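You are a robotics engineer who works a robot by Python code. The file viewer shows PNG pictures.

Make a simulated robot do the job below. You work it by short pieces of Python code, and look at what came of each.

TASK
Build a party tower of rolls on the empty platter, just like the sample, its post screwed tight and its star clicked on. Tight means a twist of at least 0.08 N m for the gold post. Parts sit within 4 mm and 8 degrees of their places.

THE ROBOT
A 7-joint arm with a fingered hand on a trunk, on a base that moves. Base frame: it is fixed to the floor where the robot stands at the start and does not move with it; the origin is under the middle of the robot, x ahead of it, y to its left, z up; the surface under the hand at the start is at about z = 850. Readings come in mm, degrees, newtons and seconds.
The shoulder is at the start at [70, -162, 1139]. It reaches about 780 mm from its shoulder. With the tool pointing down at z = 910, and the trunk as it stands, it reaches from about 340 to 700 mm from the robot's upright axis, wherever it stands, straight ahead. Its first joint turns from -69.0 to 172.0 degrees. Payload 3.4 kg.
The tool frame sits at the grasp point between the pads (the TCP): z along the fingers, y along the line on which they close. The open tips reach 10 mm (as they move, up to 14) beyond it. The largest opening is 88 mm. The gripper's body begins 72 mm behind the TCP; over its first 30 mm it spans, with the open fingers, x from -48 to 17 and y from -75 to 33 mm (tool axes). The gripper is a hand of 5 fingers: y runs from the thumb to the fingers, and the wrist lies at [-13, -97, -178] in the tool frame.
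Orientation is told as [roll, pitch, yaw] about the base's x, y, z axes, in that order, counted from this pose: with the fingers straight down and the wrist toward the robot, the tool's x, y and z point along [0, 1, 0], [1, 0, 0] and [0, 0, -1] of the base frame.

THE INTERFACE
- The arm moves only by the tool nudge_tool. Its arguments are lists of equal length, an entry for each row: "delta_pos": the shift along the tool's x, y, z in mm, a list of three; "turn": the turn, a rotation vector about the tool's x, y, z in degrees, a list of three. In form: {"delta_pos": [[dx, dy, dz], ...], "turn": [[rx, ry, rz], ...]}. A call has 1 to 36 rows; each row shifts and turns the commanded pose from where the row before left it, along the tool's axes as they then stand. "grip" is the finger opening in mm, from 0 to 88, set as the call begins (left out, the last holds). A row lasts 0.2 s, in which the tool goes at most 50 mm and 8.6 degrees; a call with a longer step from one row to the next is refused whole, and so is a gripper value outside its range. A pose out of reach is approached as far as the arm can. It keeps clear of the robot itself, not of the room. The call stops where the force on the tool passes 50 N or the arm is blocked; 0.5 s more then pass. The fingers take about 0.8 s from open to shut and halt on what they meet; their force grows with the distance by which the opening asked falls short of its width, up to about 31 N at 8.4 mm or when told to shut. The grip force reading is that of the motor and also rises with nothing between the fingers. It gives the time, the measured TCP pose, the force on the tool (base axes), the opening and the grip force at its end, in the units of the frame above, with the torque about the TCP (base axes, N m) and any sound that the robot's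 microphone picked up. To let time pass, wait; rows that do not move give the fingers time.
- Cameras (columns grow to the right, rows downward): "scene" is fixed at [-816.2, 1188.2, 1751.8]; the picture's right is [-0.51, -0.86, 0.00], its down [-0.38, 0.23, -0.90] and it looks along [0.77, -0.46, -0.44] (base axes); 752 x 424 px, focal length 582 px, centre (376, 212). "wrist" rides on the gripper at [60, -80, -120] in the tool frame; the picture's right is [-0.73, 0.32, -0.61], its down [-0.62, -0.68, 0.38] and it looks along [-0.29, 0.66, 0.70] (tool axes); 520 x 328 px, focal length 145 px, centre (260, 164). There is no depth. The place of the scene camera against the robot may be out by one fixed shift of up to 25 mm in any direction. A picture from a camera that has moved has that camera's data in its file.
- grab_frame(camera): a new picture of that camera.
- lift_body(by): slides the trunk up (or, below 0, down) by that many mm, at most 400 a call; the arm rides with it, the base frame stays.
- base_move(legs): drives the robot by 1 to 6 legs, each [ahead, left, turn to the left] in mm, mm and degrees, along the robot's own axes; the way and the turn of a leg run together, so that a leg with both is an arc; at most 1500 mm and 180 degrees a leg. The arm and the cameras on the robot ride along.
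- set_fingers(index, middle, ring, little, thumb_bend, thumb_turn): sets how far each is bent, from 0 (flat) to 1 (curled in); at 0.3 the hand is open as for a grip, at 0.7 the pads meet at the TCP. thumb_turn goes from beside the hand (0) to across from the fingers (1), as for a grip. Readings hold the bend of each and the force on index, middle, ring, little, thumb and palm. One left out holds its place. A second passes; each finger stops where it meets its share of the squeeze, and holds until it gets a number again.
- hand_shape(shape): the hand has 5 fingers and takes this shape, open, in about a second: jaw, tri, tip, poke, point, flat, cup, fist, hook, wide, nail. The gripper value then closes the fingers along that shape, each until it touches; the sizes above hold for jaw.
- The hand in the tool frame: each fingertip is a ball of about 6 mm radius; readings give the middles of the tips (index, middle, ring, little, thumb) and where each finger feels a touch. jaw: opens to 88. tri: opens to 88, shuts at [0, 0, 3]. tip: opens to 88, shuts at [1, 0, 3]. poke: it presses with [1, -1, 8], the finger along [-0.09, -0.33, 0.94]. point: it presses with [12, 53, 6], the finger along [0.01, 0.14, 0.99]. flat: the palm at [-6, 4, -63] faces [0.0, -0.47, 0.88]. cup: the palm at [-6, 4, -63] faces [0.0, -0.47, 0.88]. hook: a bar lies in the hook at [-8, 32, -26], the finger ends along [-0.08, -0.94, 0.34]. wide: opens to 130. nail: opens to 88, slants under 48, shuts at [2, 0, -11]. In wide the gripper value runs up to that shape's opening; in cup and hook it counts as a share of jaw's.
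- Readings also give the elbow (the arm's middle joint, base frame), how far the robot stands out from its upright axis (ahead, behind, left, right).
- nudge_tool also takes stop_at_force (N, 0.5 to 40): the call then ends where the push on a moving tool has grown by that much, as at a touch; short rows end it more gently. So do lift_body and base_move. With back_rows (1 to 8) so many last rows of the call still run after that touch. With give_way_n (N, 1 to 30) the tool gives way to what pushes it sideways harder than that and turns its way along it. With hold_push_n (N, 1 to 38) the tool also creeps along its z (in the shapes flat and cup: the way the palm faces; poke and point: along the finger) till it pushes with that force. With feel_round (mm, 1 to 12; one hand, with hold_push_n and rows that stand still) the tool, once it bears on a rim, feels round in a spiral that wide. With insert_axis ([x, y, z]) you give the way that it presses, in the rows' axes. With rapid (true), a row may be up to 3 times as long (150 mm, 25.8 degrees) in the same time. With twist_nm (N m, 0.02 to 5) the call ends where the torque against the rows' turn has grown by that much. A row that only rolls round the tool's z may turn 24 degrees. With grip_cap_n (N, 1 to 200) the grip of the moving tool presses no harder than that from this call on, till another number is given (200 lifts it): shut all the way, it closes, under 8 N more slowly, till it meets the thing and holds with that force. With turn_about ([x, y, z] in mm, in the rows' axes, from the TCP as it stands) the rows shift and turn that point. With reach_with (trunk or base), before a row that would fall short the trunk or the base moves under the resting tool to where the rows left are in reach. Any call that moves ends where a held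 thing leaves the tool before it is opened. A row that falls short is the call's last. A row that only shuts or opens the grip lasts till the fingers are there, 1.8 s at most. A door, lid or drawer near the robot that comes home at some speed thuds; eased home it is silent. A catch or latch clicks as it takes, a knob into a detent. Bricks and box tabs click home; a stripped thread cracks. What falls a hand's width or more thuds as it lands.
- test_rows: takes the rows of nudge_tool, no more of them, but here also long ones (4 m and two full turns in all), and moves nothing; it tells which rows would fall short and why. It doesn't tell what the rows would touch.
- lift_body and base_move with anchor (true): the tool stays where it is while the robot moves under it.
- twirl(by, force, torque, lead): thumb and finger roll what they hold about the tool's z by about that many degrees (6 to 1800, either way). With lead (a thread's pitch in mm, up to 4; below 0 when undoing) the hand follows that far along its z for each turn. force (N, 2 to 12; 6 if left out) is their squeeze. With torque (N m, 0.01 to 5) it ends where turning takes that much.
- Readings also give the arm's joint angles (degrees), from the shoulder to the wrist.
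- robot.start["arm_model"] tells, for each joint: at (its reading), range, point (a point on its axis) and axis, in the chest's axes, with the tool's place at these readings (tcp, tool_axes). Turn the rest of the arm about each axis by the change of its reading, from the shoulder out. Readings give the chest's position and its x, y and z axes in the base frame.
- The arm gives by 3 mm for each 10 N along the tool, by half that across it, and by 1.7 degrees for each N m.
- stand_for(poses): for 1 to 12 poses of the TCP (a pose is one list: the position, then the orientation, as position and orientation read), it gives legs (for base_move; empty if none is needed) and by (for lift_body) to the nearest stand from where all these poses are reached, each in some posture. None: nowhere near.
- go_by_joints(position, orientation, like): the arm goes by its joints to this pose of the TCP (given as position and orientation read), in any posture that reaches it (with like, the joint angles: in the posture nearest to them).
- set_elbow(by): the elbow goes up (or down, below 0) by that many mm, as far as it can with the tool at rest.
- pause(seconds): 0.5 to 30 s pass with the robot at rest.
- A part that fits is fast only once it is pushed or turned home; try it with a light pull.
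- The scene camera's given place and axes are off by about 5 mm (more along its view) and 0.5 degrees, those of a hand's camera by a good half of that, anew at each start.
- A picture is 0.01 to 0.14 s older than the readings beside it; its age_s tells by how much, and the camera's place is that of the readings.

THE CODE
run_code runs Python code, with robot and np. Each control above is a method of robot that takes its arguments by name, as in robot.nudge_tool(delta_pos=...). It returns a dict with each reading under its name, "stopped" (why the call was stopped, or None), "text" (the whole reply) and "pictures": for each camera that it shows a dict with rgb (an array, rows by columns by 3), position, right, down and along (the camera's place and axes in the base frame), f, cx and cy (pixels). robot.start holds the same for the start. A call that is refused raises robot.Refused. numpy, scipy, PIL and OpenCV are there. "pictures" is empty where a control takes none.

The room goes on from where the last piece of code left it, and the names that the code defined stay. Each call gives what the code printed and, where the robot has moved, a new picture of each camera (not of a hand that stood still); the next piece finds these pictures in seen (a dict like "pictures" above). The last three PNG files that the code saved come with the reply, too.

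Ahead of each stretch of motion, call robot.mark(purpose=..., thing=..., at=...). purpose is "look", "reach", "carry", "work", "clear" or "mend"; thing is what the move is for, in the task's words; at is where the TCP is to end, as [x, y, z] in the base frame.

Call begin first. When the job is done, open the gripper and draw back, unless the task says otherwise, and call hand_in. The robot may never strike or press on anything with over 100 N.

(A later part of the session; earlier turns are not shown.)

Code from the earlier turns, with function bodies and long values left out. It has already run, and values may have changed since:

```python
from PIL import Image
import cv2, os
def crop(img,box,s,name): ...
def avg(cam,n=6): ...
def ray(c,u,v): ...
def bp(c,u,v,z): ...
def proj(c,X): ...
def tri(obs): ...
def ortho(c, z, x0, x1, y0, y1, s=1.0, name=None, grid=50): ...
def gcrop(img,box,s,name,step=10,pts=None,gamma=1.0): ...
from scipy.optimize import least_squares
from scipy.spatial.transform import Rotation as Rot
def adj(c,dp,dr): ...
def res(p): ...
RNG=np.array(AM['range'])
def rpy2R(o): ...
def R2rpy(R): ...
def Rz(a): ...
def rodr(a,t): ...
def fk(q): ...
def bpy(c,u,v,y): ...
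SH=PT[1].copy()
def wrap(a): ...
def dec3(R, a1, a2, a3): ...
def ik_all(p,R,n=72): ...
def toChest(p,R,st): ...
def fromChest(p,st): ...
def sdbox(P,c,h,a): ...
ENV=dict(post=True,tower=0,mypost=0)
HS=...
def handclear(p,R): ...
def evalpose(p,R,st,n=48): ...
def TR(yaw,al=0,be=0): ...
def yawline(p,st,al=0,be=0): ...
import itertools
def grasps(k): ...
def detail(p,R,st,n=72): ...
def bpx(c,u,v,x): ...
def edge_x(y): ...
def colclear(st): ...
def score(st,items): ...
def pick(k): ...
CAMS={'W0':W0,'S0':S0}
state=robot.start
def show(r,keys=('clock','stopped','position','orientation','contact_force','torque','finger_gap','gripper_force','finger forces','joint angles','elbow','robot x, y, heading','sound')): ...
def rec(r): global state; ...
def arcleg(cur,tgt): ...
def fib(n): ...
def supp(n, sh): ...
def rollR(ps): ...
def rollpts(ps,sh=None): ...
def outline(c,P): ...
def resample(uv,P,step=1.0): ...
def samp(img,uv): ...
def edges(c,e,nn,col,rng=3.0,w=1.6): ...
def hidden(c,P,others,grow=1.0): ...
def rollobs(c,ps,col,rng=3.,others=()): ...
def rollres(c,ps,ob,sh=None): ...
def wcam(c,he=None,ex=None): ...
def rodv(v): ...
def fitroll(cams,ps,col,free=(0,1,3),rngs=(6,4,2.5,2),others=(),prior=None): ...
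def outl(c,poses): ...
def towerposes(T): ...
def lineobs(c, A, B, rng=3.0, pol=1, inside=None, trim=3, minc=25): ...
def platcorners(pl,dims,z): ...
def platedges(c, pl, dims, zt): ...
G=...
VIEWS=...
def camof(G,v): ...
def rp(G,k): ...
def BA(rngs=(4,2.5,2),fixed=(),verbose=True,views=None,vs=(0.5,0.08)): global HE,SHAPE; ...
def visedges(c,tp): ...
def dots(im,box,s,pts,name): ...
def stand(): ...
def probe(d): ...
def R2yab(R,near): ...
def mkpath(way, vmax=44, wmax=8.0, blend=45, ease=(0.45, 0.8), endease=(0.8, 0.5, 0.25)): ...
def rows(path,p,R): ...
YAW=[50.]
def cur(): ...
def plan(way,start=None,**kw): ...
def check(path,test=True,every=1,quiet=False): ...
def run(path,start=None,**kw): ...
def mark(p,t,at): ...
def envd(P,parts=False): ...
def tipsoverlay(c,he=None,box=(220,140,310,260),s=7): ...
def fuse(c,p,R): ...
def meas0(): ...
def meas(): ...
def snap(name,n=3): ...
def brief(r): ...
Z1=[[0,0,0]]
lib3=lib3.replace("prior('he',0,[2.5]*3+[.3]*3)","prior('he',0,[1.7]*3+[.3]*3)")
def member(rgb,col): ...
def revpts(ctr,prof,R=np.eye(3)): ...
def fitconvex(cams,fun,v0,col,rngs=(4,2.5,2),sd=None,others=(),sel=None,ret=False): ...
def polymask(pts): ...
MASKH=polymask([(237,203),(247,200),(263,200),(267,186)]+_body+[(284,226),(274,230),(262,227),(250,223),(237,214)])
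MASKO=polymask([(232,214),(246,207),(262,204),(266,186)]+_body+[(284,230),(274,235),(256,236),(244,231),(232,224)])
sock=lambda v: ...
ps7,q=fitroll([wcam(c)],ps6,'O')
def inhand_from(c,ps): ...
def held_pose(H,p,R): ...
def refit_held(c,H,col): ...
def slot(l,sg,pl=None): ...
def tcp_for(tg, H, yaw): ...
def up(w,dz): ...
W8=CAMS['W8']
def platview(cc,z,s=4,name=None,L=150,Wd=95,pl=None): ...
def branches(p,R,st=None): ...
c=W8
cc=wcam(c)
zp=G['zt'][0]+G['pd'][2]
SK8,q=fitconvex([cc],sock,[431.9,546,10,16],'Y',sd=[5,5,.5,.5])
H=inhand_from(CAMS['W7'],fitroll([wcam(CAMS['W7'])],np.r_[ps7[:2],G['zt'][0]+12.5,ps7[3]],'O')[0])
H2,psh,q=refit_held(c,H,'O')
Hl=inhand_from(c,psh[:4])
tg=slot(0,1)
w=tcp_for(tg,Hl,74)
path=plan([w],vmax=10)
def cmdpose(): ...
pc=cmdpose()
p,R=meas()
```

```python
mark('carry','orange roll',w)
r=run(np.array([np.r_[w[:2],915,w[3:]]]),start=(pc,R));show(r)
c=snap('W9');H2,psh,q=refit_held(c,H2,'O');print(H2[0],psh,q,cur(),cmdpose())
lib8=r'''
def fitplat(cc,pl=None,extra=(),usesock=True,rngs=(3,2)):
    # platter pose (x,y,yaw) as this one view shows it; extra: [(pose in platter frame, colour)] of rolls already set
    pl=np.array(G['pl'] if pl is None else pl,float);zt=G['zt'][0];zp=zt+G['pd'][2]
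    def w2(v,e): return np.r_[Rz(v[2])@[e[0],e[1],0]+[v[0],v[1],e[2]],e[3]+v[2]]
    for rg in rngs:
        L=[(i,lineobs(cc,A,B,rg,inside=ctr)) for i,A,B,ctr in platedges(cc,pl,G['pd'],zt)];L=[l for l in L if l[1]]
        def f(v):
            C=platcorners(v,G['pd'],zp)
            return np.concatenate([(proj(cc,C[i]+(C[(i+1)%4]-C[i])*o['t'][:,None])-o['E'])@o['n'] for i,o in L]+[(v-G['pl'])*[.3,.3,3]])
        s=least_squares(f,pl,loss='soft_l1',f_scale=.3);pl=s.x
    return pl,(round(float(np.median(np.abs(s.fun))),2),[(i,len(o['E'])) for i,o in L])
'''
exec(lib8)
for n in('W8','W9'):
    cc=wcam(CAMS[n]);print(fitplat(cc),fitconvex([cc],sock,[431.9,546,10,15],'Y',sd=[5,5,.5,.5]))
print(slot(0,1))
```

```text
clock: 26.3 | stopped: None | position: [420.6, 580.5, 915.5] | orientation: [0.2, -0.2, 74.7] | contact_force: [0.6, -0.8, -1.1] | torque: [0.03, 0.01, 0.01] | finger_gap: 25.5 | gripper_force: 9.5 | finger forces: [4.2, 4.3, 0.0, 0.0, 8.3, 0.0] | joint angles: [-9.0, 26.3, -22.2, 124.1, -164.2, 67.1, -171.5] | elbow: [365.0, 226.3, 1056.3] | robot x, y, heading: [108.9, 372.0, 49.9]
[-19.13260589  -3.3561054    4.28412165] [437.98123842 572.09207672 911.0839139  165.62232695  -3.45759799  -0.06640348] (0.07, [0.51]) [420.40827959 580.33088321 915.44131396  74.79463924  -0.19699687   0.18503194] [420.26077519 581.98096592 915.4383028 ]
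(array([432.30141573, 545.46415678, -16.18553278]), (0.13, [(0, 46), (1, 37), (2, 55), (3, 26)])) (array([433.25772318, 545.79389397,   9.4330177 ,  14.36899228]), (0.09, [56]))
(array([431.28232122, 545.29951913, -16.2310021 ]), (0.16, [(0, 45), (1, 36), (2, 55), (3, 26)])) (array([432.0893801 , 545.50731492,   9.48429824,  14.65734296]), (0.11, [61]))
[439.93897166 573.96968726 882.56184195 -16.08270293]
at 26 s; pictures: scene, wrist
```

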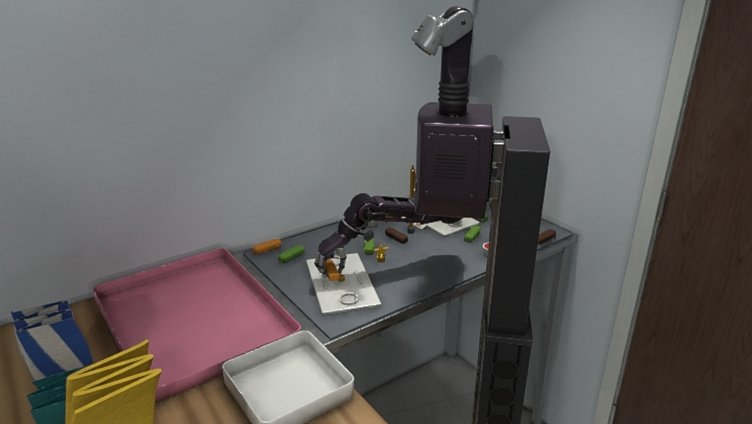

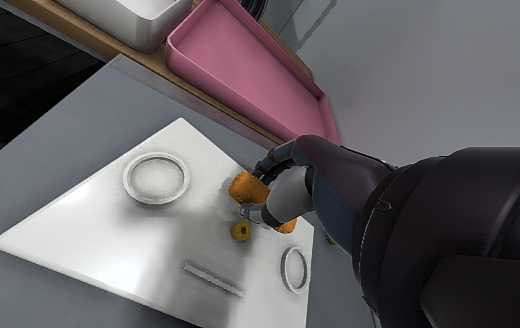

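```python
mark('carry','orange roll',[420.5,580.5,887])
r=rec(robot.lift_body(by=-28.5,stop_at_force=3));show(r);print(r.get('mean force'))
c=snap('W10');H3,psh,q=refit_held(c,H2,'O');print(H3[0],psh,q,cur())
cc=wcam(c);print(fitplat(cc),fitconvex([cc],sock,[431.9,546,10,15],'Y',sd=[5,5,.5,.5]))
gcrop(c['rgb'],(170,130,340,290),6,'a.png',0,outl(cc,[slot(0,1)]),gamma=0.8);
```

```text
clock: 28.9 | stopped: the force on the tool changed by as much as was asked; the commanded pose is now the measured one | position: [418.7, 580.6, 888.4] | orientation: [0.2, -0.2, 74.7] | contact_force: [1.1, 0.1, 0.8] | torque: [0.01, 0.0, 0.02] | finger_gap: 24.6 | gripper_force: 9.5 | finger forces: [3.7, 5.7, 0.0, 0.0, 8.9, 0.1] | joint angles: [-9.2, 25.8, -21.9, 124.1, -164.5, 67.2, -171.9] | elbow: [359.7, 224.9, 1027.4] | robot x, y, heading: [108.9, 372.0, 49.9]
None
[-19.3707381   -2.75768929   4.19831739] [437.00984093 573.11029974 884.6648654  165.86863316  -0.30118047  -0.07338763] (0.13, [0.5]) [419.0516676  580.83601114 888.93962944  74.78741308  -0.20367037   0.19727528]
(array([430.74002548, 545.2719744 , -16.26472723]), (0.1, [(0, 39), (1, 34), (2, 51), (3, 22)])) (array([432.24965841, 545.79811536,   9.64642564,  14.24145537]), (0.1, [46]))
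at 29 s; pictures: scene, wrist, a.png
```

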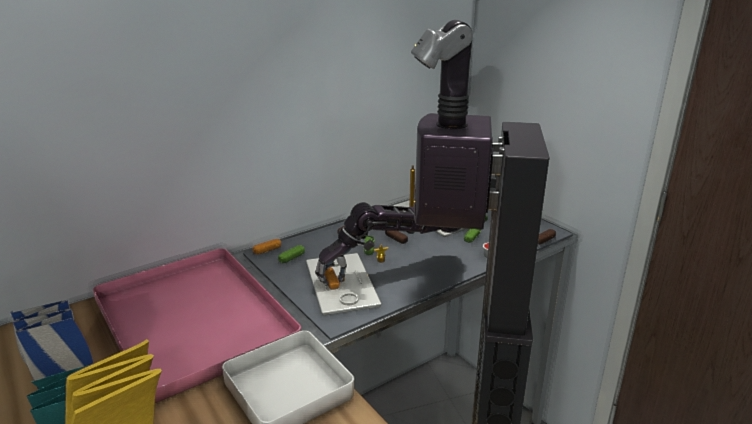

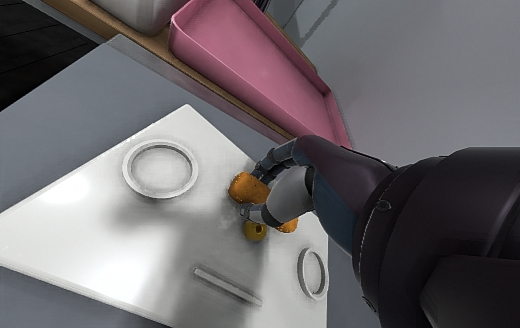

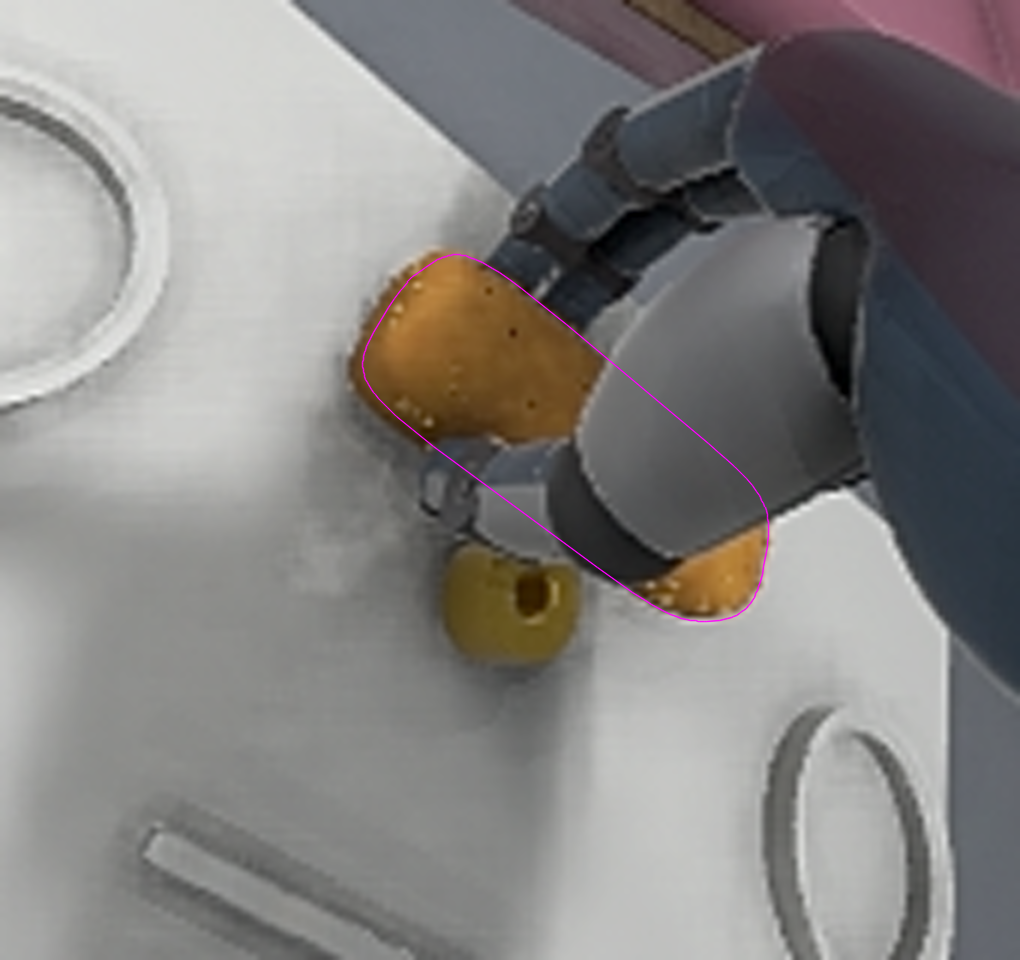

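```python
mark('clear','orange roll',[419,581,935])
r=rec(robot.nudge_tool(delta_pos=Z1,turn=Z1,grip=42));brief(r)
r=rec(robot.lift_body(by=45));show(r)
c=snap('W11');c['mask']=MASKO|MASKH;cc=wcam(c)
t0=slot(0,1);t0[2]+=1.5;print(fitroll([cc],t0,'O'),fitplat(cc),slot(0,1))
def jsim(q0,q1,st=None,n=21):
    st=st or stand();out=[]
    for t in np.linspace(0,1,n):
        q=q0+(q1-q0)*t;p,R,ps,_=fk(q);P=fromChest(HS[:,:3]@R.T+p,st);pw=fromChest(p,st);tip=fromChest(np.array([[0,45,9],[0,-45,9.]])@R.T+p,st)
        A=fromChest(np.array([ps[3]+(ps[5]-ps[3])*s for s in(0,.33,.66)]),st)
        sc=(sdbox(HS[:,:3]@R.T+p,np.array([20,0,-30.]),np.array([90,95,105.]),0)-HS[:,3]).min()
        out.append(np.r_[pw,min((P[:,2]-HS[:,3]).min(),tip[:,2].min()),min((envd(P)-HS[:,3]).min(),envd(tip).min()),envd(A).min()-45,sc])
    return np.array(out)
def bestq(w,sg=-1,st=None,near=None):
    st=st or stand();pc,Rc=toChest(w[:3],TR(*w[3:]),st);q,e,m,_=ik_all(pc,Rc,120);i=np.where(q[:,5]*sg>0)[0]
    j=i[(np.minimum(m[i],25)-(0 if near is None else 0.08*np.abs(q[i]-near)[:,:3].sum(1))).argmax()];return q[j],m[j]
q0=np.array(state['joint angles']);print(stand())
for w in([560,620,1000,10,0,0],[600,640,1000,5,0,0],[520,600,1020,30,0,0],[640,645,980,5,0,0]):
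    q1,m=bestq(np.array(w,float));o=jsim(q0,q1);print(w,q1.round(0),m.round(0),'minz %d env %d arm %d self %d'%tuple(o[:,3:].min(0)));print(o[::2,:3].round(0).T)
```

```text
clock: 30.2 | stopped: None | position: [418.5, 580.5, 888.2] | orientation: [0.3, -0.2, 74.7] | contact_force: [0.4, -0.1, -0.8] | finger_gap: 42.2 | gripper_force: 0.0 | finger forces: [0.0, 0.0, 0.0, 0.0, 0.0, 0.0]
clock: 31.4 | stopped: None | position: [419.8, 580.6, 933.2] | orientation: [0.3, -0.2, 74.7] | contact_force: [0.0, -0.2, 0.4] | torque: [-0.01, 0.03, 0.05] | finger_gap: 42.2 | gripper_force: 0.1 | finger forces: [0.0, 0.0, 0.0, 0.0, 0.0, 0.0] | joint angles: [-9.1, 25.8, -21.9, 124.3, -164.3, 67.5, -171.9] | elbow: [360.8, 227.1, 1072.2] | robot x, y, heading: [108.9, 372.0, 49.9]
(array([438.00079947, 573.60537326, 884.06184195, -14.40189929]), (0.07, [0.48])) (array([431.23634664, 545.77055779, -16.16516588]), (0.18, [(0, 47), (1, 37), (2, 55), (3, 36)])) [439.93897166 573.96968726 882.56184195 -16.08270293]
(109.9, 372.9, np.float64(49.87164333166553), 217.0)
[560, 620, 1000, 10, 0, 0] [  94.   34. -136.  111.   43.  -72.  137.] 9.0 minz 924 env 141 arm 130 self 164
[[ 418.  317.  245.  218.  225.  246.  275.  320.  385.  468.  560.]
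 [ 581.  668.  704.  720.  743.  773.  790.  782.  749.  696.  620.]
 [ 933. 1004. 1094. 1169. 1201. 1185. 1132. 1068. 1016.  990. 1000.]]
[600, 640, 1000, 5, 0, 0] [  94.   33. -134.   99.   49.  -69.  132.] 12.0 minz 924 env 126 arm 131 self 164
[[ 418.  319.  251.  228.  240.  268.  306.  359.  429.  513.  600.]
 [ 581.  667.  705.  728.  758.  791.  810.  801.  767.  714.  640.]
 [ 933.  997. 1081. 1149. 1177. 1158. 1105. 1045. 1000.  983. 1000.]]
[520, 600, 1020, 30, 0, 0] [  96.   41. -136.  125.   30.  -72.  127.] 9.0 minz 924 env 141 arm 119 self 160
[[ 418.  321.  246.  214.  217.  236.  265.  306.  365.  439.  520.]
 [ 581.  667.  697.  703.  716.  740.  759.  755.  726.  674.  600.]
 [ 933. 1009. 1103. 1181. 1223. 1220. 1178. 1117. 1061. 1026. 1020.]]
[640, 645, 980, 5, 0, 0] [  88.   35. -129.   89.   47.  -64.  123.] 17.0 minz 924 env 86 arm 128 self 164
[[ 418.  324.  261.  244.  262.  300.  349.  409.  481.  561.  640.]
 [ 581.  661.  703.  731.  765.  798.  815.  804.  769.  716.  645.]
 [ 933.  986. 1059. 1119. 1142. 1121. 1071. 1015.  975.  962.  980.]]
at 31 s; pictures: scene, wrist
```

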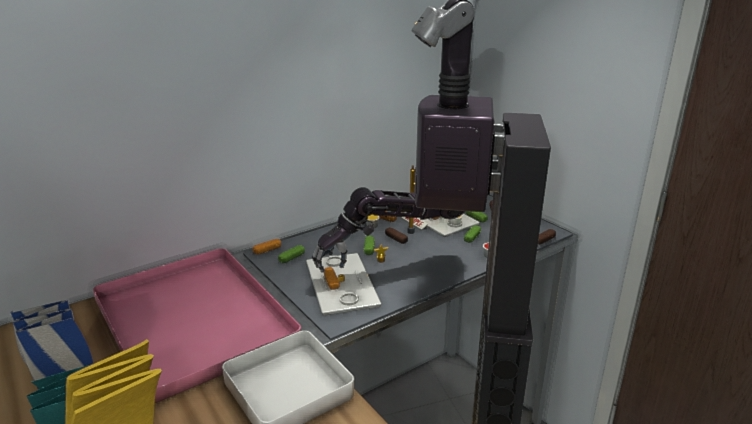

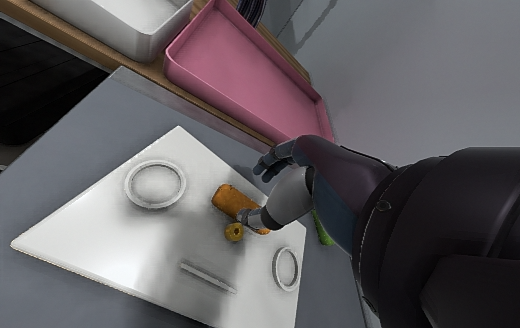

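```python
def track(path,q,st=None):
    # my guess at the arm's own choice: least joint motion, held inside the limits
    st=st or stand();q=np.array(q,float);out=[];prev=None
    for w in path:
        pc,Rc=toChest(w[:3],TR(*w[3:]),st);p0,R0_,_,_=fk(q);rv=Rot.from_matrix(Rc@R0_.T).as_rotvec()
        for s in(0.25,0.5,0.75,1,1):
            pt=p0+(pc-p0)*s;Rt=Rot.from_rotvec(rv*s).as_matrix()@R0_
            for it in range(2):
                p,R,ps,ax=fk(q);J=np.r_[np.cross(ax,p-ps).T/300,ax.T];e=np.r_[(pt-p)/300,Rot.from_matrix(Rt@R.T).as_rotvec()]
                free=np.ones(7)
                for k in range(3):
                    Jw=J*free;dq=np.degrees(free*(Jw.T@np.linalg.solve(Jw@Jw.T+1e-4*np.eye(6),e)))
                    bad=((q+dq<RNG[:,0])&(dq<0))|((q+dq>RNG[:,1])&(dq>0))
                    if not bad.any(): break
                    free[bad]=0
                q=q+np.clip(dq,-15,15)
        p,R,_,_=fk(q);out.append(np.r_[q,np.linalg.norm(p-pc)+5*np.degrees(np.linalg.norm(Rot.from_matrix(Rc@R.T).as_rotvec()))])
    return np.array(out)
def dev(o):
    a,b=o[0,:3],o[-1,:3];d=b-a;t=np.clip((o[:,:3]-a)@d/(d@d+1e-9),0,1);return np.linalg.norm(o[:,:3]-a-t[:,None]*d,axis=1).max()
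ENV['tower']=897
cands=[];c0=cur()
for x,y,z,yaw in itertools.product((500,560,620),(540,600,650),(980,1030),(30,45,60)):
    A=[x,y,z,yaw,0,0];pa=plan([up(c0,30),A]);tr_=track(pa,q0)
    if tr_[-1,7]>2: continue
    qa=tr_[-1,:7]
    for B in([620,640,990,30,0,0],[660,650,970,15,0,0],[600,630,1000,50,0,0],[640,640,980,40,0,0]):
        pc_,Rc=toChest(B[:3],TR(*B[3:]),stand());q,e,m,_=ik_all(pc_,Rc,48)
        for j in np.where((q[:,5]<0)&(m>12)&(q[:,6]>0))[0][::2]:
            o=jsim(qa,q[j],n=13);cands.append((dev(o),A,B,qa.round(0),q[j].round(0),o[:,3:].min(0).round(0),np.linalg.norm(np.diff(o[:,:3],axis=0),axis=1).sum().round(0)))
ok=[c for c in cands if c[5][0]>950 and c[5][1]>40 and c[5][2]>40]
for c in sorted(ok,key=lambda c:c[0])[:12]: print(round(c[0]),*c[1:])
```

```text
117 [500, 650, 1030, 30, 0, 0] [640, 640, 980, 40, 0, 0] [  84.   39. -116.  120. -145.   81.  -64.] [  86.   46. -126.   94.   34.  -43.   96.] [964.  74. 163. 216.] 481.0
123 [500, 600, 1030, 30, 0, 0] [640, 640, 980, 40, 0, 0] [  88.   45. -124.  129. -150.   81.  -59.] [  86.   46. -126.   94.   34.  -43.   96.] [961.  64. 163. 181.] 489.0
125 [500, 650, 1030, 30, 0, 0] [660, 650, 970, 15, 0, 0] [  84.   39. -116.  120. -145.   81.  -64.] [  87.   36. -131.   85.   44.  -54.  115.] [960.  67. 165. 216.] 518.0
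126 [500, 650, 1030, 30, 0, 0] [600, 630, 1000, 50, 0, 0] [  84.   39. -116.  120. -145.   81.  -64.] [  93.   48. -133.  105.   29.  -42.   96.] [969.  75. 167. 216.] 446.0
130 [500, 600, 1030, 30, 0, 0] [600, 630, 1000, 50, 0, 0] [  88.   45. -124.  129. -150.   81.  -59.] [  93.   48. -133.  105.   29.  -42.   96.] [967.  70. 167. 181.] 456.0
134 [500, 600, 1030, 30, 0, 0] [660, 650, 970, 15, 0, 0] [  88.   45. -124.  129. -150.   81.  -59.] [  87.   36. -131.   85.   44.  -54.  115.] [956.  59. 165. 181.] 521.0
135 [500, 650, 1030, 30, 0, 0] [620, 640, 990, 30, 0, 0] [  84.   39. -116.  120. -145.   81.  -64.] [  90.   43. -130.   99.   35.  -54.  109.] [969.  79. 169. 216.] 498.0
137 [500, 540, 1030, 30, 0, 0] [600, 630, 1000, 50, 0, 0] [  92.   53. -133.  138. -158.   81.  -56.] [  93.   48. -133.  105.   29.  -42.   96.] [963.  66. 167. 147.] 466.0
138 [500, 650, 1030, 30, 0, 0] [640, 640, 980, 40, 0, 0] [  84.   39. -116.  120. -145.   81.  -64.] [  72.   51. -105.   94.   34.  -50.   82.] [970.  88. 165. 216.] 557.0
139 [500, 540, 1030, 30, 0, 0] [640, 640, 980, 40, 0, 0] [  92.   53. -133.  138. -158.   81.  -56.] [  86.   46. -126.   94.   34.  -43.   96.] [956.  59. 163. 147.] 494.0
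140 [500, 600, 1030, 30, 0, 0] [620, 640, 990, 30, 0, 0] [  88.   45. -124.  129. -150.   81.  -59.] [  90.   43. -130.   99.   35.  -54.  109.] [966.  69. 168. 181.] 505.0
142 [500, 650, 1030, 30, 0, 0] [660, 650, 970, 15, 0, 0] [  84.   39. -116.  120. -145.   81.  -64.] [  77.   41. -113.   85.   39.  -61.  106.] [961.  67. 165. 216.] 578.0
at 31 s; pictures: none, as the robot has not moved
```

```python
path=plan([up(c0,35),[510,640,1030,30]],vmax=36)
print(track(path,q0).round(0))
if check(path,quiet=True):
    mark('reach','second orange roll',path[-1]);r=run(path);show(r)
    q0=np.array(state['joint angles'])
    for B in([640,640,990,40,0,0],[660,650,980,15,0,0],[620,640,1000,30,0,0],[600,630,1010,50,0,0]):
        pc_,Rc=toChest(B[:3],TR(*B[3:]),stand());q,e,m,_=ik_all(pc_,Rc,48)
        for j in np.where((q[:,5]<0)&(m>12)&(q[:,6]>0))[0][::2]:
            o=jsim(q0,q[j],n=21);print(B,round(dev(o)),q[j].round(0),o[:,3:].min(0).round(0))
```

```text
[[  -8.   26.  -21.  127. -163.   70. -171.    0.]
 [   1.   37.  -33.  129. -164.   72. -152.    1.]
 [  20.   53.  -47.  130. -164.   71. -129.   95.]
 [  54.   52.  -93.  129. -164.   73.  -97.    0.]
 [  56.   50.  -90.  127. -161.   78.  -93.    0.]
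 [  66.   48.  -99.  125. -157.   81.  -83.    0.]
 [  76.   45. -109.  123. -152.   81.  -73.    0.]
 [  80.   43. -112.  121. -149.   81.  -69.    0.]
 [  82.   42. -113.  120. -147.   81.  -67.    0.]]
  would fall short: row 2, 3, 4, 5, 6, 7, 8, 9 (row 2: joint 5 at its end (1 is at the shoulder); short by 15.0 mm and 3.0 degrees; another posture of the arm reaches the last pose; with reach_with the robot looks for a place from which the rows are in reach)
at 31 s; pictures: scene, wrist
```

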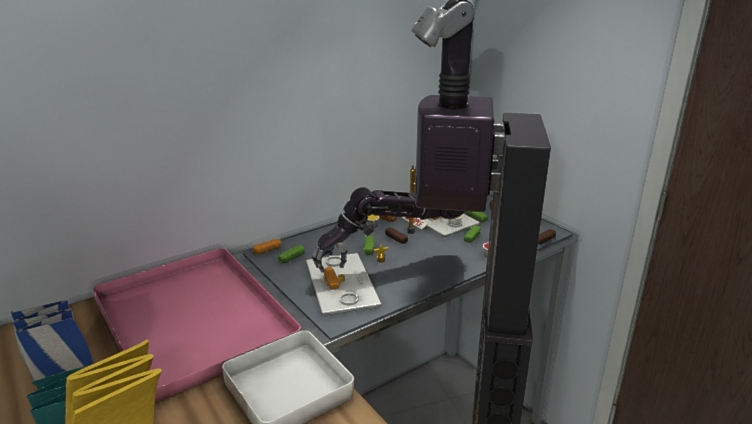

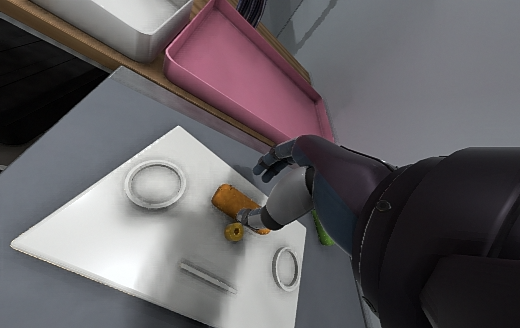

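```python
def tst(path):
    p,R=meas();dp,tr=rows(path,p,R);return robot.test_rows(delta_pos=dp,turn=tr)['text'].split('\nfingertips')[0][:110]
for way in([[560,620,960,55]],[[520,620,945,70],[580,650,1000,55]],[[520,560,945,50],[580,600,1000,30]],[[600,600,960,40]],[[540,640,1000,74]],[[500,620,1000,60,-15,0]],[[500,620,1000,60,15,0]],[[500,620,1000,60,0,15]],[[500,620,1000,60,0,-15]],[[420,620,1020,74]]):
    pa=plan(way,vmax=30,wmax=5);t_=track(pa,q0);print(way,tst(pa),t_[-1].round(0),t_[:,7].max().round(0))
```

```text
[[560, 620, 960, 55]] every row is in reach [   8.   24.  -13.  108. -163.   73. -166.    0.] 0.0
[[520, 620, 945, 70], [580, 650, 1000, 55]] every row is in reach [  18.   25.  -16.  105. -160.   78. -164.    0.] 0.0
[[520, 560, 945, 50], [580, 600, 1000, 30]] would fall short: row 2, 4, 5, 6, 7, 8, 9, 10 (row 2: joint 5, 7 at its end (1 is at the shoulder); short by 1 [  33.   50.  -53.  114. -160.   81. -106.    0.] 93.0
[[600, 600, 960, 40]] every row is in reach [  14.   37.  -25.  105. -164.   71. -139.    0.] 0.0
[[540, 640, 1000, 74]] every row is in reach [  18.   35.  -24.  110. -144.   72. -172.    0.] 0.0
[[500, 620, 1000, 60, -15, 0]] would fall short: row 2, 3, 4, 5, 6 (row 2: joint 5, 7 at its end (1 is at the shoulder); short by 9.0 mm and  [  -5.   20.   -8.  125. -164.   63. -171.   20.] 20.0
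[[500, 620, 1000, 60, 15, 0]] every row is in reach [  40.   45.  -57.  113. -139.   81. -133.    0.] 0.0
[[500, 620, 1000, 60, 0, 15]] every row is in reach [   5.   26.   -9.  118. -146.   76. -163.    0.] 0.0
[[500, 620, 1000, 60, 0, -15]] would fall short: row 1, 2, 3, 4, 5, 6, 7 (row 1: joint 5, 7 at its end (1 is at the shoulder); short by 11.0  [  68.   46. -104.  123. -161.   79. -102.    0.] 220.0
[[420, 620, 1020, 74]] every row is in reach [  19.   39.  -44.  132. -157.   81. -144.    0.] 0.0
at 31 s; pictures: scene, wrist
```

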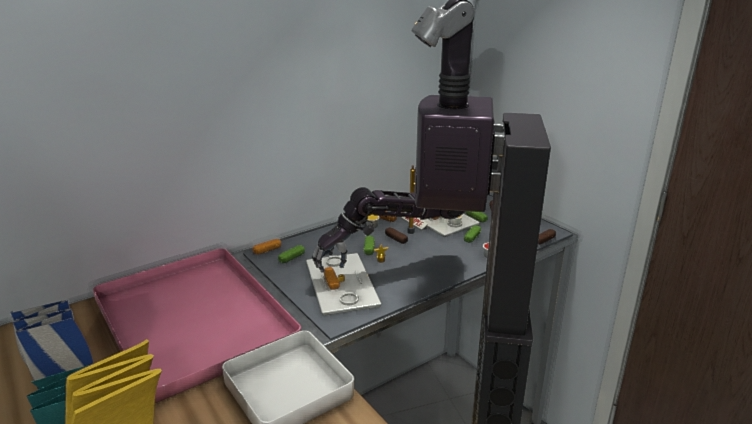

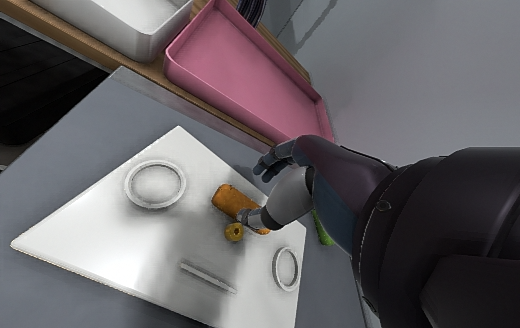

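```python
cands=[]
Bs=[]
for B in([640,640,990,40,0,0],[660,650,980,15,0,0],[620,640,1010,50,0,0]):
    pc_,Rc=toChest(B[:3],TR(*B[3:]),stand());q,e,m,_=ik_all(pc_,Rc,36)
    Bs+=[(B,q[j]) for j in np.where((q[:,5]<0)&(m>12)&(q[:,6]>0))[0][::2]]
for x,y,z,yaw,al,be in itertools.product((470,520,570),(620,670),(1030,),(35,50,65),(0,12),(0,12)):
    A=[x,y,z,yaw,al,be];pa=plan([A],vmax=30,wmax=5);tr_=track(pa,q0)
    if tr_[:,7].max()>2: continue
    qa=tr_[-1,:7]
    for B,q1 in Bs:
        o=jsim(qa,q1,n=13);cands.append((dev(o),A,B,qa.round(0),q1.round(0),o[:,3:].min(0).round(0),np.linalg.norm(np.diff(o[:,:3],axis=0),axis=1).sum().round(0)))
ok=[c for c in cands if c[5][0]>950 and c[5][1]>50 and c[5][2]>40];done=set()
for c in sorted(ok,key=lambda c:c[0]):
    if tuple(c[1]) in done: continue
    done.add(tuple(c[1]));print(round(c[0]),*c[1:],tst(plan([c[1]],vmax=30,wmax=5))[:25])
    if len(done)>9: break
```

```text
133 [470, 670, 1030, 50, 12, 0] [640, 640, 990, 40, 0, 0] [  63.   40.  -83.  113. -137.   81. -105.] [  88.   47. -127.   95.   35.  -44.   95.] [981.  88. 162. 250.] 530.0 would fall short: row 2 (
141 [470, 670, 1030, 35, 12, 12] [640, 640, 990, 40, 0, 0] [  50.   42.  -68.  116. -142.   81.  -95.] [  88.   47. -127.   95.   35.  -44.   95.] [981.  88. 131. 239.] 533.0 would fall short: row 2 (
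145 [470, 620, 1030, 50, 12, 0] [640, 640, 990, 40, 0, 0] [  61.   48.  -84.  123. -139.   81. -103.] [  88.   47. -127.   95.   35.  -44.   95.] [981.  88. 152. 214.] 538.0 would fall short: row 1 (
157 [470, 620, 1030, 35, 12, 12] [640, 640, 990, 40, 0, 0] [  43.   50.  -64.  126. -144.   81.  -95.] [  88.   47. -127.   95.   35.  -44.   95.] [981.  88.  96. 206.] 546.0 would fall short: row 2 (
158 [470, 670, 1030, 65, 12, 0] [640, 640, 990, 40, 0, 0] [  52.   40.  -68.  113. -137.   81. -129.] [  88.   47. -127.   95.   35.  -44.   95.] [981.  88. 145. 255.] 575.0 every row is in reach
168 [520, 670, 1030, 50, 12, 0] [640, 640, 990, 40, 0, 0] [  54.   42.  -69.  107. -137.   81. -120.] [  88.   47. -127.   95.   35.  -44.   95.] [981.  88. 149. 284.] 541.0 would fall short: row 1 (
173 [470, 620, 1030, 65, 12, 0] [640, 640, 990, 40, 0, 0] [  46.   48.  -65.  122. -138.   81. -128.] [  88.   47. -127.   95.   35.  -44.   95.] [981.  88. 109. 221.] 587.0 every row is in reach
173 [470, 670, 1030, 50, 12, 12] [640, 640, 990, 40, 0, 0] [  38.   39.  -51.  114. -139.   81. -121.] [  88.   47. -127.   95.   35.  -44.   95.] [981.  88. 109. 253.] 588.0 every row is in reach
177 [570, 670, 1030, 35, 12, 0] [640, 640, 990, 40, 0, 0] [  58.   42.  -71.   99. -136.   81. -111.] [  88.   47. -127.   95.   35.  -44.   95.] [981.  88. 160. 315.] 507.0 would fall short: row 2 (
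183 [520, 670, 1030, 35, 12, 12] [640, 640, 990, 40, 0, 0] [  41.   41.  -52.  109. -141.   81. -111.] [  88.   47. -127.   95.   35.  -44.   95.] [981.  88. 109. 276.] 556.0 every row is in reach
at 31 s; pictures: scene, wrist
```

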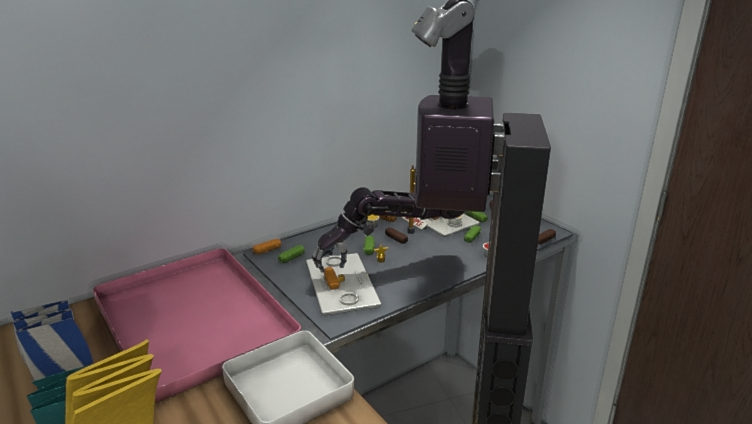

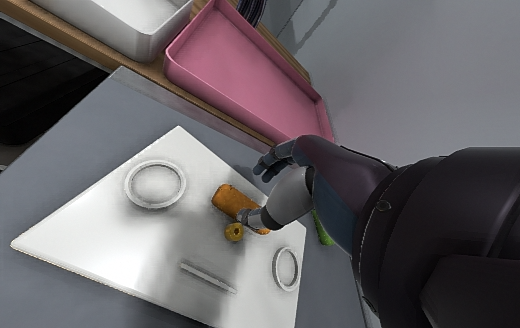

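```python
path=plan([[470,670,1030,65,12,0]],vmax=30,wmax=5)
mark('reach','second orange roll',path[-1]);r=run(path);show(r)
q0=np.array(state['joint angles'])
for B,q1 in Bs:
    o=jsim(q0,q1,n=21);print(B,round(dev(o)),q1.round(0),o[:,3:].min(0).round(0))
```

```text
clock: 34.1 | stopped: None | position: [469.8, 671.0, 1028.8] | orientation: [0.1, 12.2, 65.4] | contact_force: [0.2, 0.5, 0.3] | torque: [0.04, -0.04, 0.0] | finger_gap: 42.1 | gripper_force: 0.0 | finger forces: [0.1, 0.0, 0.0, 0.0, 0.0, 0.0] | joint angles: [51.7, 39.2, -68.3, 112.6, -137.5, 80.8, -129.1] | elbow: [548.9, 367.9, 1206.4] | robot x, y, heading: [108.9, 372.0, 49.9]
[640, 640, 990, 40, 0, 0] 157 [  88.   47. -127.   95.   35.  -44.   95.] [983.  85. 148. 254.]
[640, 640, 990, 40, 0, 0] 173 [ 69.  52. -97.  95.  34. -53.  78.] [983.  85. 148. 254.]
[640, 640, 990, 40, 0, 0] 211 [ 47.  50. -66.  95.  31. -61.  62.] [983.  82. 111. 254.]
[640, 640, 990, 40, 0, 0] 252 [ 32.  42. -40.  95.  25. -69.  46.] [983.  69.  86. 254.]
[660, 650, 980, 15, 0, 0] 173 [  90.   35. -135.   86.   46.  -53.  117.] [972.  64. 148. 254.]
[660, 650, 980, 15, 0, 0] 180 [  77.   42. -111.   86.   39.  -63.  104.] [973.  64. 148. 254.]
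[620, 640, 1010, 50, 0, 0] 161 [  93.   49. -130.  101.   35.  -40.   89.] [1003.  102.  148.  254.]
[620, 640, 1010, 50, 0, 0] 179 [ 72.  55. -99. 101.  37. -49.  69.] [1003.  102.  148.  254.]
[620, 640, 1010, 50, 0, 0] 216 [ 48.  53. -66. 101.  36. -59.  53.] [1003.  100.  112.  254.]
[620, 640, 1010, 50, 0, 0] 258 [ 31.  44. -39. 101.  31. -68.  38.] [1003.   91.   79.  254.]
at 34 s; pictures: scene, wrist
```

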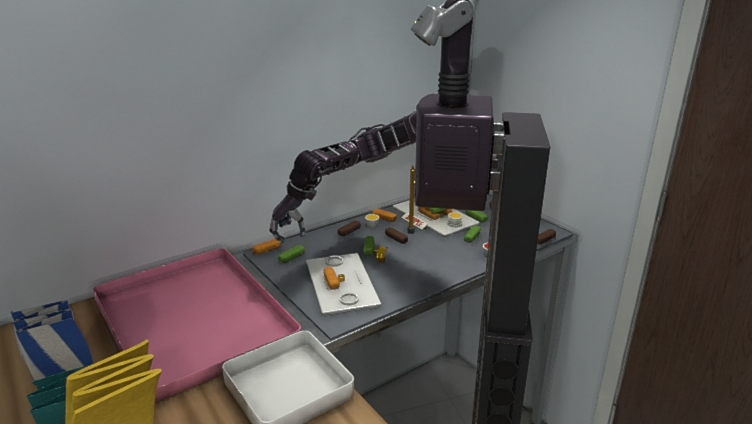

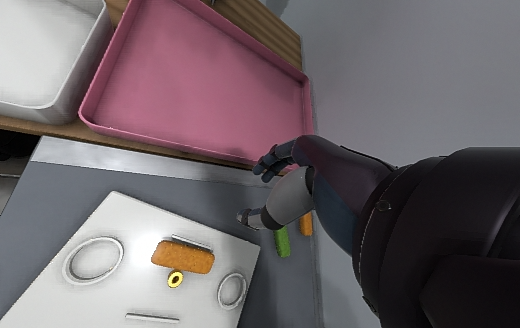

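```python
W12=snap('W12');W12['mask']=MASKO|MASKH
mark('reach','second orange roll',[630,640,1000])
try:
    r=rec(robot.go_by_joints(position=[630,640,1000],orientation=[0,0,42],like=[89,47,-127,97,35,-43,93]));YAW[0]=42;print(r['text'])
except robot.Refused as e: print('refused',e)
```

```text
clock: 38.3
position: [630.2, 639.3, 998.5]
orientation: [0.0, 0.2, 42.0]
contact_force: [0.8, -0.8, 0.2]
torque: [-0.04, 0.03, 0.0]
finger_gap: 42.1
gripper_force: 0.0
shape: tri
bend: [0.51, 0.51, 0.95, 0.96, 0.51, 1.0]
finger forces: [0.1, 0.1, 0.0, 0.1, 0.0, 0.0]
fingertips: [[7.7, 27.1, 3.5], [-7.0, 26.6, 4.1], [-21.4, -5.9, -47.1], [-31.3, -7.3, -52.2], [0.0, -28.1, 2.9]]
joint angles: [87.6, 48.6, -123.5, 99.1, 35.1, -46.5, 91.8]
elbow: [584.5, 355.8, 1328.9]
trunk travel left (down, up): [-843.0, 97.0]
robot x, y, heading: [108.9, 372.0, 49.9]
stands out: [593.0, 261.0, 261.0, 456.0]
chest position: [112.5, 373.2, 1354.2]
chest axes: [[0.6445, 0.7646, -0.0009], [-0.7646, 0.6445, 0.0018], [0.002, -0.0004, 1.0]]
at 38 s; pictures: scene, wrist
```

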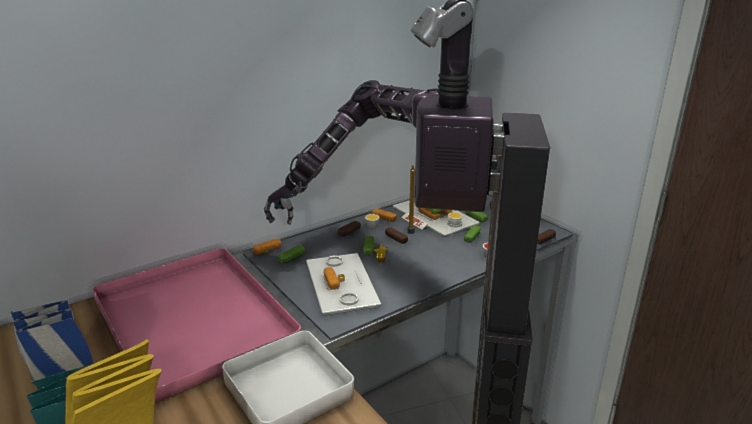

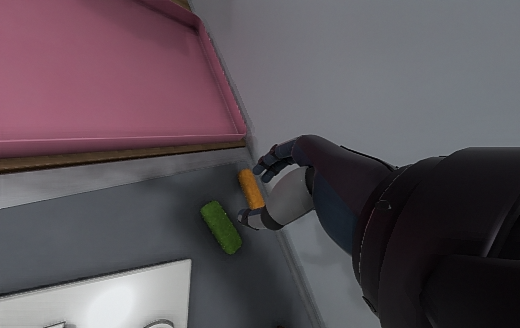

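```python
W13=snap('W13');W13['mask']=MASKO|MASKH
lib3=lib3.replace("def rp(G,k): g=G['r'+k];return np.array([g[0],g[1],G['zt'][0]+G['sh'][2],g[2]])",
"def rp(G,k):\n    g=G['r'+k];return np.array([g[0],g[1],(G['T'][2]+G['T'][4]*(int(k[2])+.5)) if k[1]=='L' else G['zt'][0]+G['sh'][2],g[2]])")
lib3=lib3.replace("o=rollobs(c,rp(G,k),k[0],rg,list(tp.values()))","o=rollobs(c,rp(G,k),k[0],rg,list(tp.values())+[rp(G,j) for j in V['rolls'] if j!=k and j[1]=='L' and k[1]=='L'])")
lib3=lib3.replace("if o and o['frac']>0.35: obs.append(('r',k,o));deps.add('r'+k)","if o and o['frac']>(0.35 if k[1]!='L' else 0.1): obs.append(('r',k,o));deps.add('r'+k);deps|=({'T'} if k[1]=='L' else set())")
exec(lib3)
G['rOL0a']=np.array([438,573.6,-14.4])
VIEWS['W11']=dict(c=CAMS['W11'],rolls=['OL0a'],plats=('pl',));VIEWS['W12']=dict(c=W12,rolls=['OL0a','G1'],plats=('pl',));VIEWS['W13']=dict(c=W13,rolls=['O1','G1'],plats=('pl',))
BA((3,2),verbose=1);print(G['rOL0a'],G['rO1'])
lib9=r'''
def slot(l,sg,pl=None):
    pl=G['pl'] if pl is None else pl
    a=pl[2]+(90 if l%2 else 0);n=np.array([-np.sin(np.radians(a)),np.cos(np.radians(a))])*sg*29.1
    return np.array([pl[0]+n[0],pl[1]+n[1],G['T'][2]+G['T'][4]*(l+.5),a])
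def sim(path,q=None,st=None,label='',held=False):
    st=st or stand();q=np.array(state['joint angles'] if q is None else q);T=track(path,q,st);worst={}
    def note(k,v,i):
        if v<worst.get(k,(1e9,))[0]: worst[k]=(int(v),i)
    for i,(w,t) in enumerate(zip(path,T)):
        R=TR(*w[3:]);P=HS[:,:3]@R.T+w[:3]
        for k,v in envd(P,True).items(): note('hand-'+k,(v-HS[:,3]).min(),i)
        p,Rc,ps,_=fk(t[:7]);s=np.linspace(0,1,8)[:,None];A=np.r_[SH+(ps[3]-SH)*(.45+.55*s),ps[3]+(ps[5]-ps[3])*s[:-1]];rad=np.r_[np.full(8,48.),np.full(7,42.)]
        Aw=fromChest(A,st)
        for k,v in envd(Aw,True).items(): note('arm-'+k,(v-rad).min(),i)
        note('arm-table',Aw[:,2].min()-48-900,i)
        B=np.r_[A,HS[:,:3]@Rc.T+p];rb=np.r_[rad,HS[:,3]]
        note('self',(np.minimum(sdbox(B,np.array([20,0,-30.]),np.array([90,95,105.]),0),sdbox(B,np.array([20,0,200.]),np.array([80,60,110.]),0))-rb).min(),i)
    m=np.minimum(T[:,:7]-RNG[:,0],RNG[:,1]-T[:,:7]);i,j=np.unravel_index(m.argmin(),m.shape)
    jump=np.abs(np.diff(np.r_[q[None],T[:,:7]],axis=0)).max()
    print(label,len(path),'rows err %.0f margin %d (j%d row %d) step %d'%(T[:,7].max(),m.min(),j+1,i,jump),'end',T[-1,:7].round(0),{k:v for k,v in worst.items() if v[0]<40})
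    return T[-1,:7],T[:,7].max(),worst
def tst(path):
    p,R=meas()
    if len(path)>36: path=path[np.linspace(0,len(path)-1,36).round().astype(int)]
    dp,tr=rows(path,p,R);return robot.test_rows(delta_pos=dp,turn=tr)['text'].split('\nfingertips')[0][:200]
def grasp_pose(ps,yaw,off=0.,al=0,be=0,dz=0):
    y=min((ps[3]+90+180*k for k in range(-4,4)),key=lambda v:abs(v-yaw));R=TR(y,al,be)
    return np.r_[ps[:3]+[0,0,dz]-TR(y)@[off,0,0]-R@[0,-1.2,3.8],y,al,be]
'''
open('lib9.py','w').write(lib9);exec(lib9)
def P6(x,y,z,yaw,al=0,be=0): return np.array([x,y,z,yaw,al,be],float)
def dry(seq,q,w,st):
    for nm,way in seq:
        pa=plan(way,start=w);q,e,_=sim(pa,q,st,nm);w=pa[-1]
    return q,w
def via(a,b,h): return [np.r_[a[:2],h,a[3:]],np.r_[b[:2],h,b[3:]],b]
def GP(k,yaw,off=0,al=0,be=0): return grasp_pose(rp(G,k),yaw,off,al,be)
def PP(l,sg,yaw,off=0,al=0,be=0): return grasp_pose(slot(l,sg),yaw,off,al,be)
def chain(pts,w):
    seq=[]
    for nm,b,h in pts: seq.append((nm,via(w,b,h)));w=b
    return seq
w=cur();ENV['tower']=897
pts=[('O1',GP('O1',5,25),960),('L1',PP(0,-1,74,25),945),('G1',GP('G1',18),945),('L2',PP(1,1,164),960),('G2',GP('G2',58),965),('L2',PP(1,-1,164),970),
 ('yc',P6(695,288,880,0),975),('ring',P6(334,574,890,74),990),('rc',P6(335,80,880,0),990),('ring',P6(530,518,890,74),990),('B1',GP('B1',17),980),('L3',PP(2,1,74),985),('B2',GP('B2',-81),990),('L3',PP(2,-1,74),990)]
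q,w=dry(chain(pts,w),np.array(state['joint angles']),w,stand())
```

```text
W0:0.09 W1:0.11 S0:0.14 W2:0.09 W3:0.06 S1:0.14 W4:0.07 W8:0.07 W5:0.09 W7:0.08 W11:0.06 W12:0.08 W13:0.07
he [ 0.16 -1.07 -2.93 -0.03  0.32 -0.18] +- [1.04 0.86 1.14 0.07 0.06 0.07]
sc [-10.42 -10.47  11.61  -0.1   -0.38   0.25] +- [2.61 2.27 2.87 0.04 0.07 0.09]
sh [44.61 15.36 12.51  6.2   3.06] +- [0.1  0.05 0.17 0.13 0.09]
zt [860.72] +- [1.54]
T [645.76  63.79 872.25   4.75  25.03  28.94  29.22] +- [0.79 0.8  1.53 0.22 0.06 0.18 0.18]
pl [431.57 546.14 -16.04] +- [0.56 0.6  0.1 ]
spl [646.57  64.01   4.73] +- [2.34 0.86 0.25]
pd [138.88  79.17  10.25] +- [0.28 0.17 0.4 ]
[437.87150297 573.92571948 -14.32225461] [722.43429871 655.28773692  95.26049332]
O1 9 rows err 0 margin 23 (j3 row 0) step 9 end [  66.   29. -118.   49.   47.  -44.  104.] {'hand-back': (8, 6)}
L1 13 rows err 0 margin 13 (j3 row 10) step 15 end [  63.   56. -132.  119.  -17.  -47.  102.] {'hand-back': (8, 0), 'hand-tower': (5, 12)}
G1 12 rows err 0 margin 13 (j3 row 1) step 8 end [  68.   39. -119.   81.   26.  -53.  117.] {'hand-tower': (23, 0)}
L2 23 rows err 0 margin 0 (j3 row 14) step 60 end [  73.   45. -123.  102.  114.  -32.  -83.] {'hand-tower': (31, 22)}
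G2 18 rows err 0 margin 7 (j3 row 6) step 19 end [  55.   78. -127.  106.  -39.  -29.  125.] {'arm-post': (26, 17)}
L2 18 rows err 0 margin 19 (j3 row 1) step 26 end [  63.   52. -107.   95.  114.  -46.  -93.] {'hand-tower': (30, 17), 'arm-post': (33, 0)}
yc 25 rows err 0 margin 0 (j3 row 22) step 25 end [  74.   75. -145.   92.    0.  -39.  147.] {'hand-post': (20, 22), 'arm-post': (8, 23)}
ring 17 rows err 6 margin 0 (j6 row 12) step 19 end [  70.   21. -146.  122.   -7.  -73.  123.] {'hand-post': (20, 0), 'hand-tower': (36, 16), 'arm-post': (8, 0)}
rc 18 rows err 79 margin -3 (j7 row 14) step 61 end [-62.  63. -56. 105. -59. -77. 170.] {}
ring 18 rows err 75 margin 0 (j7 row 1) step 98 end [  55.   64. -112.  108.   -3.  -28.   82.] {}
B1 13 rows err 0 margin 21 (j4 row 2) step 10 end [  56.   72. -115.   89.    3.  -34.  121.] {}
L3 13 rows err 0 margin 11 (j4 row 9) step 10 end [  63.   54. -117.  124.    3.  -52.   85.] {}
B2 25 rows err 66 margin 0 (j7 row 24) step 37 end [ 25.  73. -78. 100.  51. -81. 172.] {'hand-post': (15, 21)}
L3 25 rows err 146 margin 0 (j4 row 18) step 72 end [  53.   62. -113.  132.   -6.  -54.   83.] {'hand-post': (15, 0)}
at 38 s; pictures: none, as the robot has not moved
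```

```python
lib10=r'''
NV=[13]
def look(mask):
    NV[0]+=1;n='W%d'%NV[0];c=snap(n);c['mask']=mask;c['name']=n;return c
def go(way,purpose,thing,minclear=2,grip=None,force=None,test=True,**kw):
    path=plan(way,**kw);q,e,worst=sim(path)
    bad={k:v for k,v in worst.items() if v[0]<minclear and k not in SKIP}
    tx=tst(path) if test else 'every row'
    if e>2 or bad or not tx.startswith('every row'): raise RuntimeError('not run: %s %s %s'%(e,bad,tx))
    a={}
    if grip is not None: a['grip']=grip
    if force: a['stop_at_force']=force
    mark(purpose,thing,path[-1]);r=run(path,**a);brief(r);return r
SKIP=['hand-tower']
NAME=dict(O='orange roll',G='green roll',B='brown roll')
J={}
def lookroll(k,name='a.png'):
    c=look(MASKO|MASKH);cc=wcam(c);ps,q=fitroll([cc],rp(G,k),k[0]);print(k,'seen',ps.round(1),q,'shift',(ps-rp(G,k)).round(1))
    gcrop(c['rgb'],(150,110,350,290),4,name,0,outl(cc,[ps]),gamma=0.7)
    J['ps']=ps;J['ok']=q is not None and q[0]<0.3 and q[1][0]>0.4 and np.linalg.norm((ps-rp(G,k))[:2])<6
    if J['ok']: VIEWS[c['name']]=dict(c=c,rolls=[k],plats=())
    return J['ok']
def grab(k,yaw,off=0,al=0,be=0,cap=9,minclear=0):
    w=grasp_pose(J['ps'],yaw,off,al,be);r=go([w],'reach',NAME[k[0]],vmax=18,minclear=minclear,test=False)
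    if r['stopped'] or np.linalg.norm(r['contact_force'])>3.5: raise RuntimeError('touch on the way down')
    r=rec(robot.nudge_tool(delta_pos=Z1,turn=Z1,grip=0,grip_cap_n=cap));brief(r);print(r.get('touch'))
    c=look(MASKH);cc=wcam(c);ps,q=fitroll([cc],J['ps'],k[0]);J['H']=inhand_from(c,ps);J['k']=k;J['zpick']=c['tcp'][0][2]
    print('in hand',J['H'][0].round(1),'yaw off %.1f'%((ps[3]-cur()[3])%180-90),q)
    gcrop(c['rgb'],(150,110,350,290),4,'b.png',0,outl(cc,[ps]),gamma=0.7)
    if not(20<r['finger_gap']<34): raise RuntimeError('bad grip')
'''
open('lib10.py','w').write(lib10);exec(lib10)
w=GP('O1',5,25)
go([up(w,75),up(w,38)],'reach','orange roll',grip=45,vmax=34)
lookroll('O1')
```

```text
8 rows err 0 margin 24 (j3 row 0) step 8 end [  72.   34. -118.   60.   47.  -49.  106.] {'hand-back': (8, 5)}
clock: 40.9 | stopped: None | position: [727.0, 631.3, 915.5] | orientation: [0.2, -0.1, 5.4] | contact_force: [-0.1, 0.3, -0.6] | finger_gap: 45.0 | gripper_force: 0.1 | finger forces: [0.1, 0.0, 0.0, 0.0, 0.0, 0.0]
O1 seen [722.9 656.3 873.2  95.3] (0.11, [0.84]) shift [0.5 1.  0.  0. ]
at 41 s; pictures: scene, wrist, a.png
```

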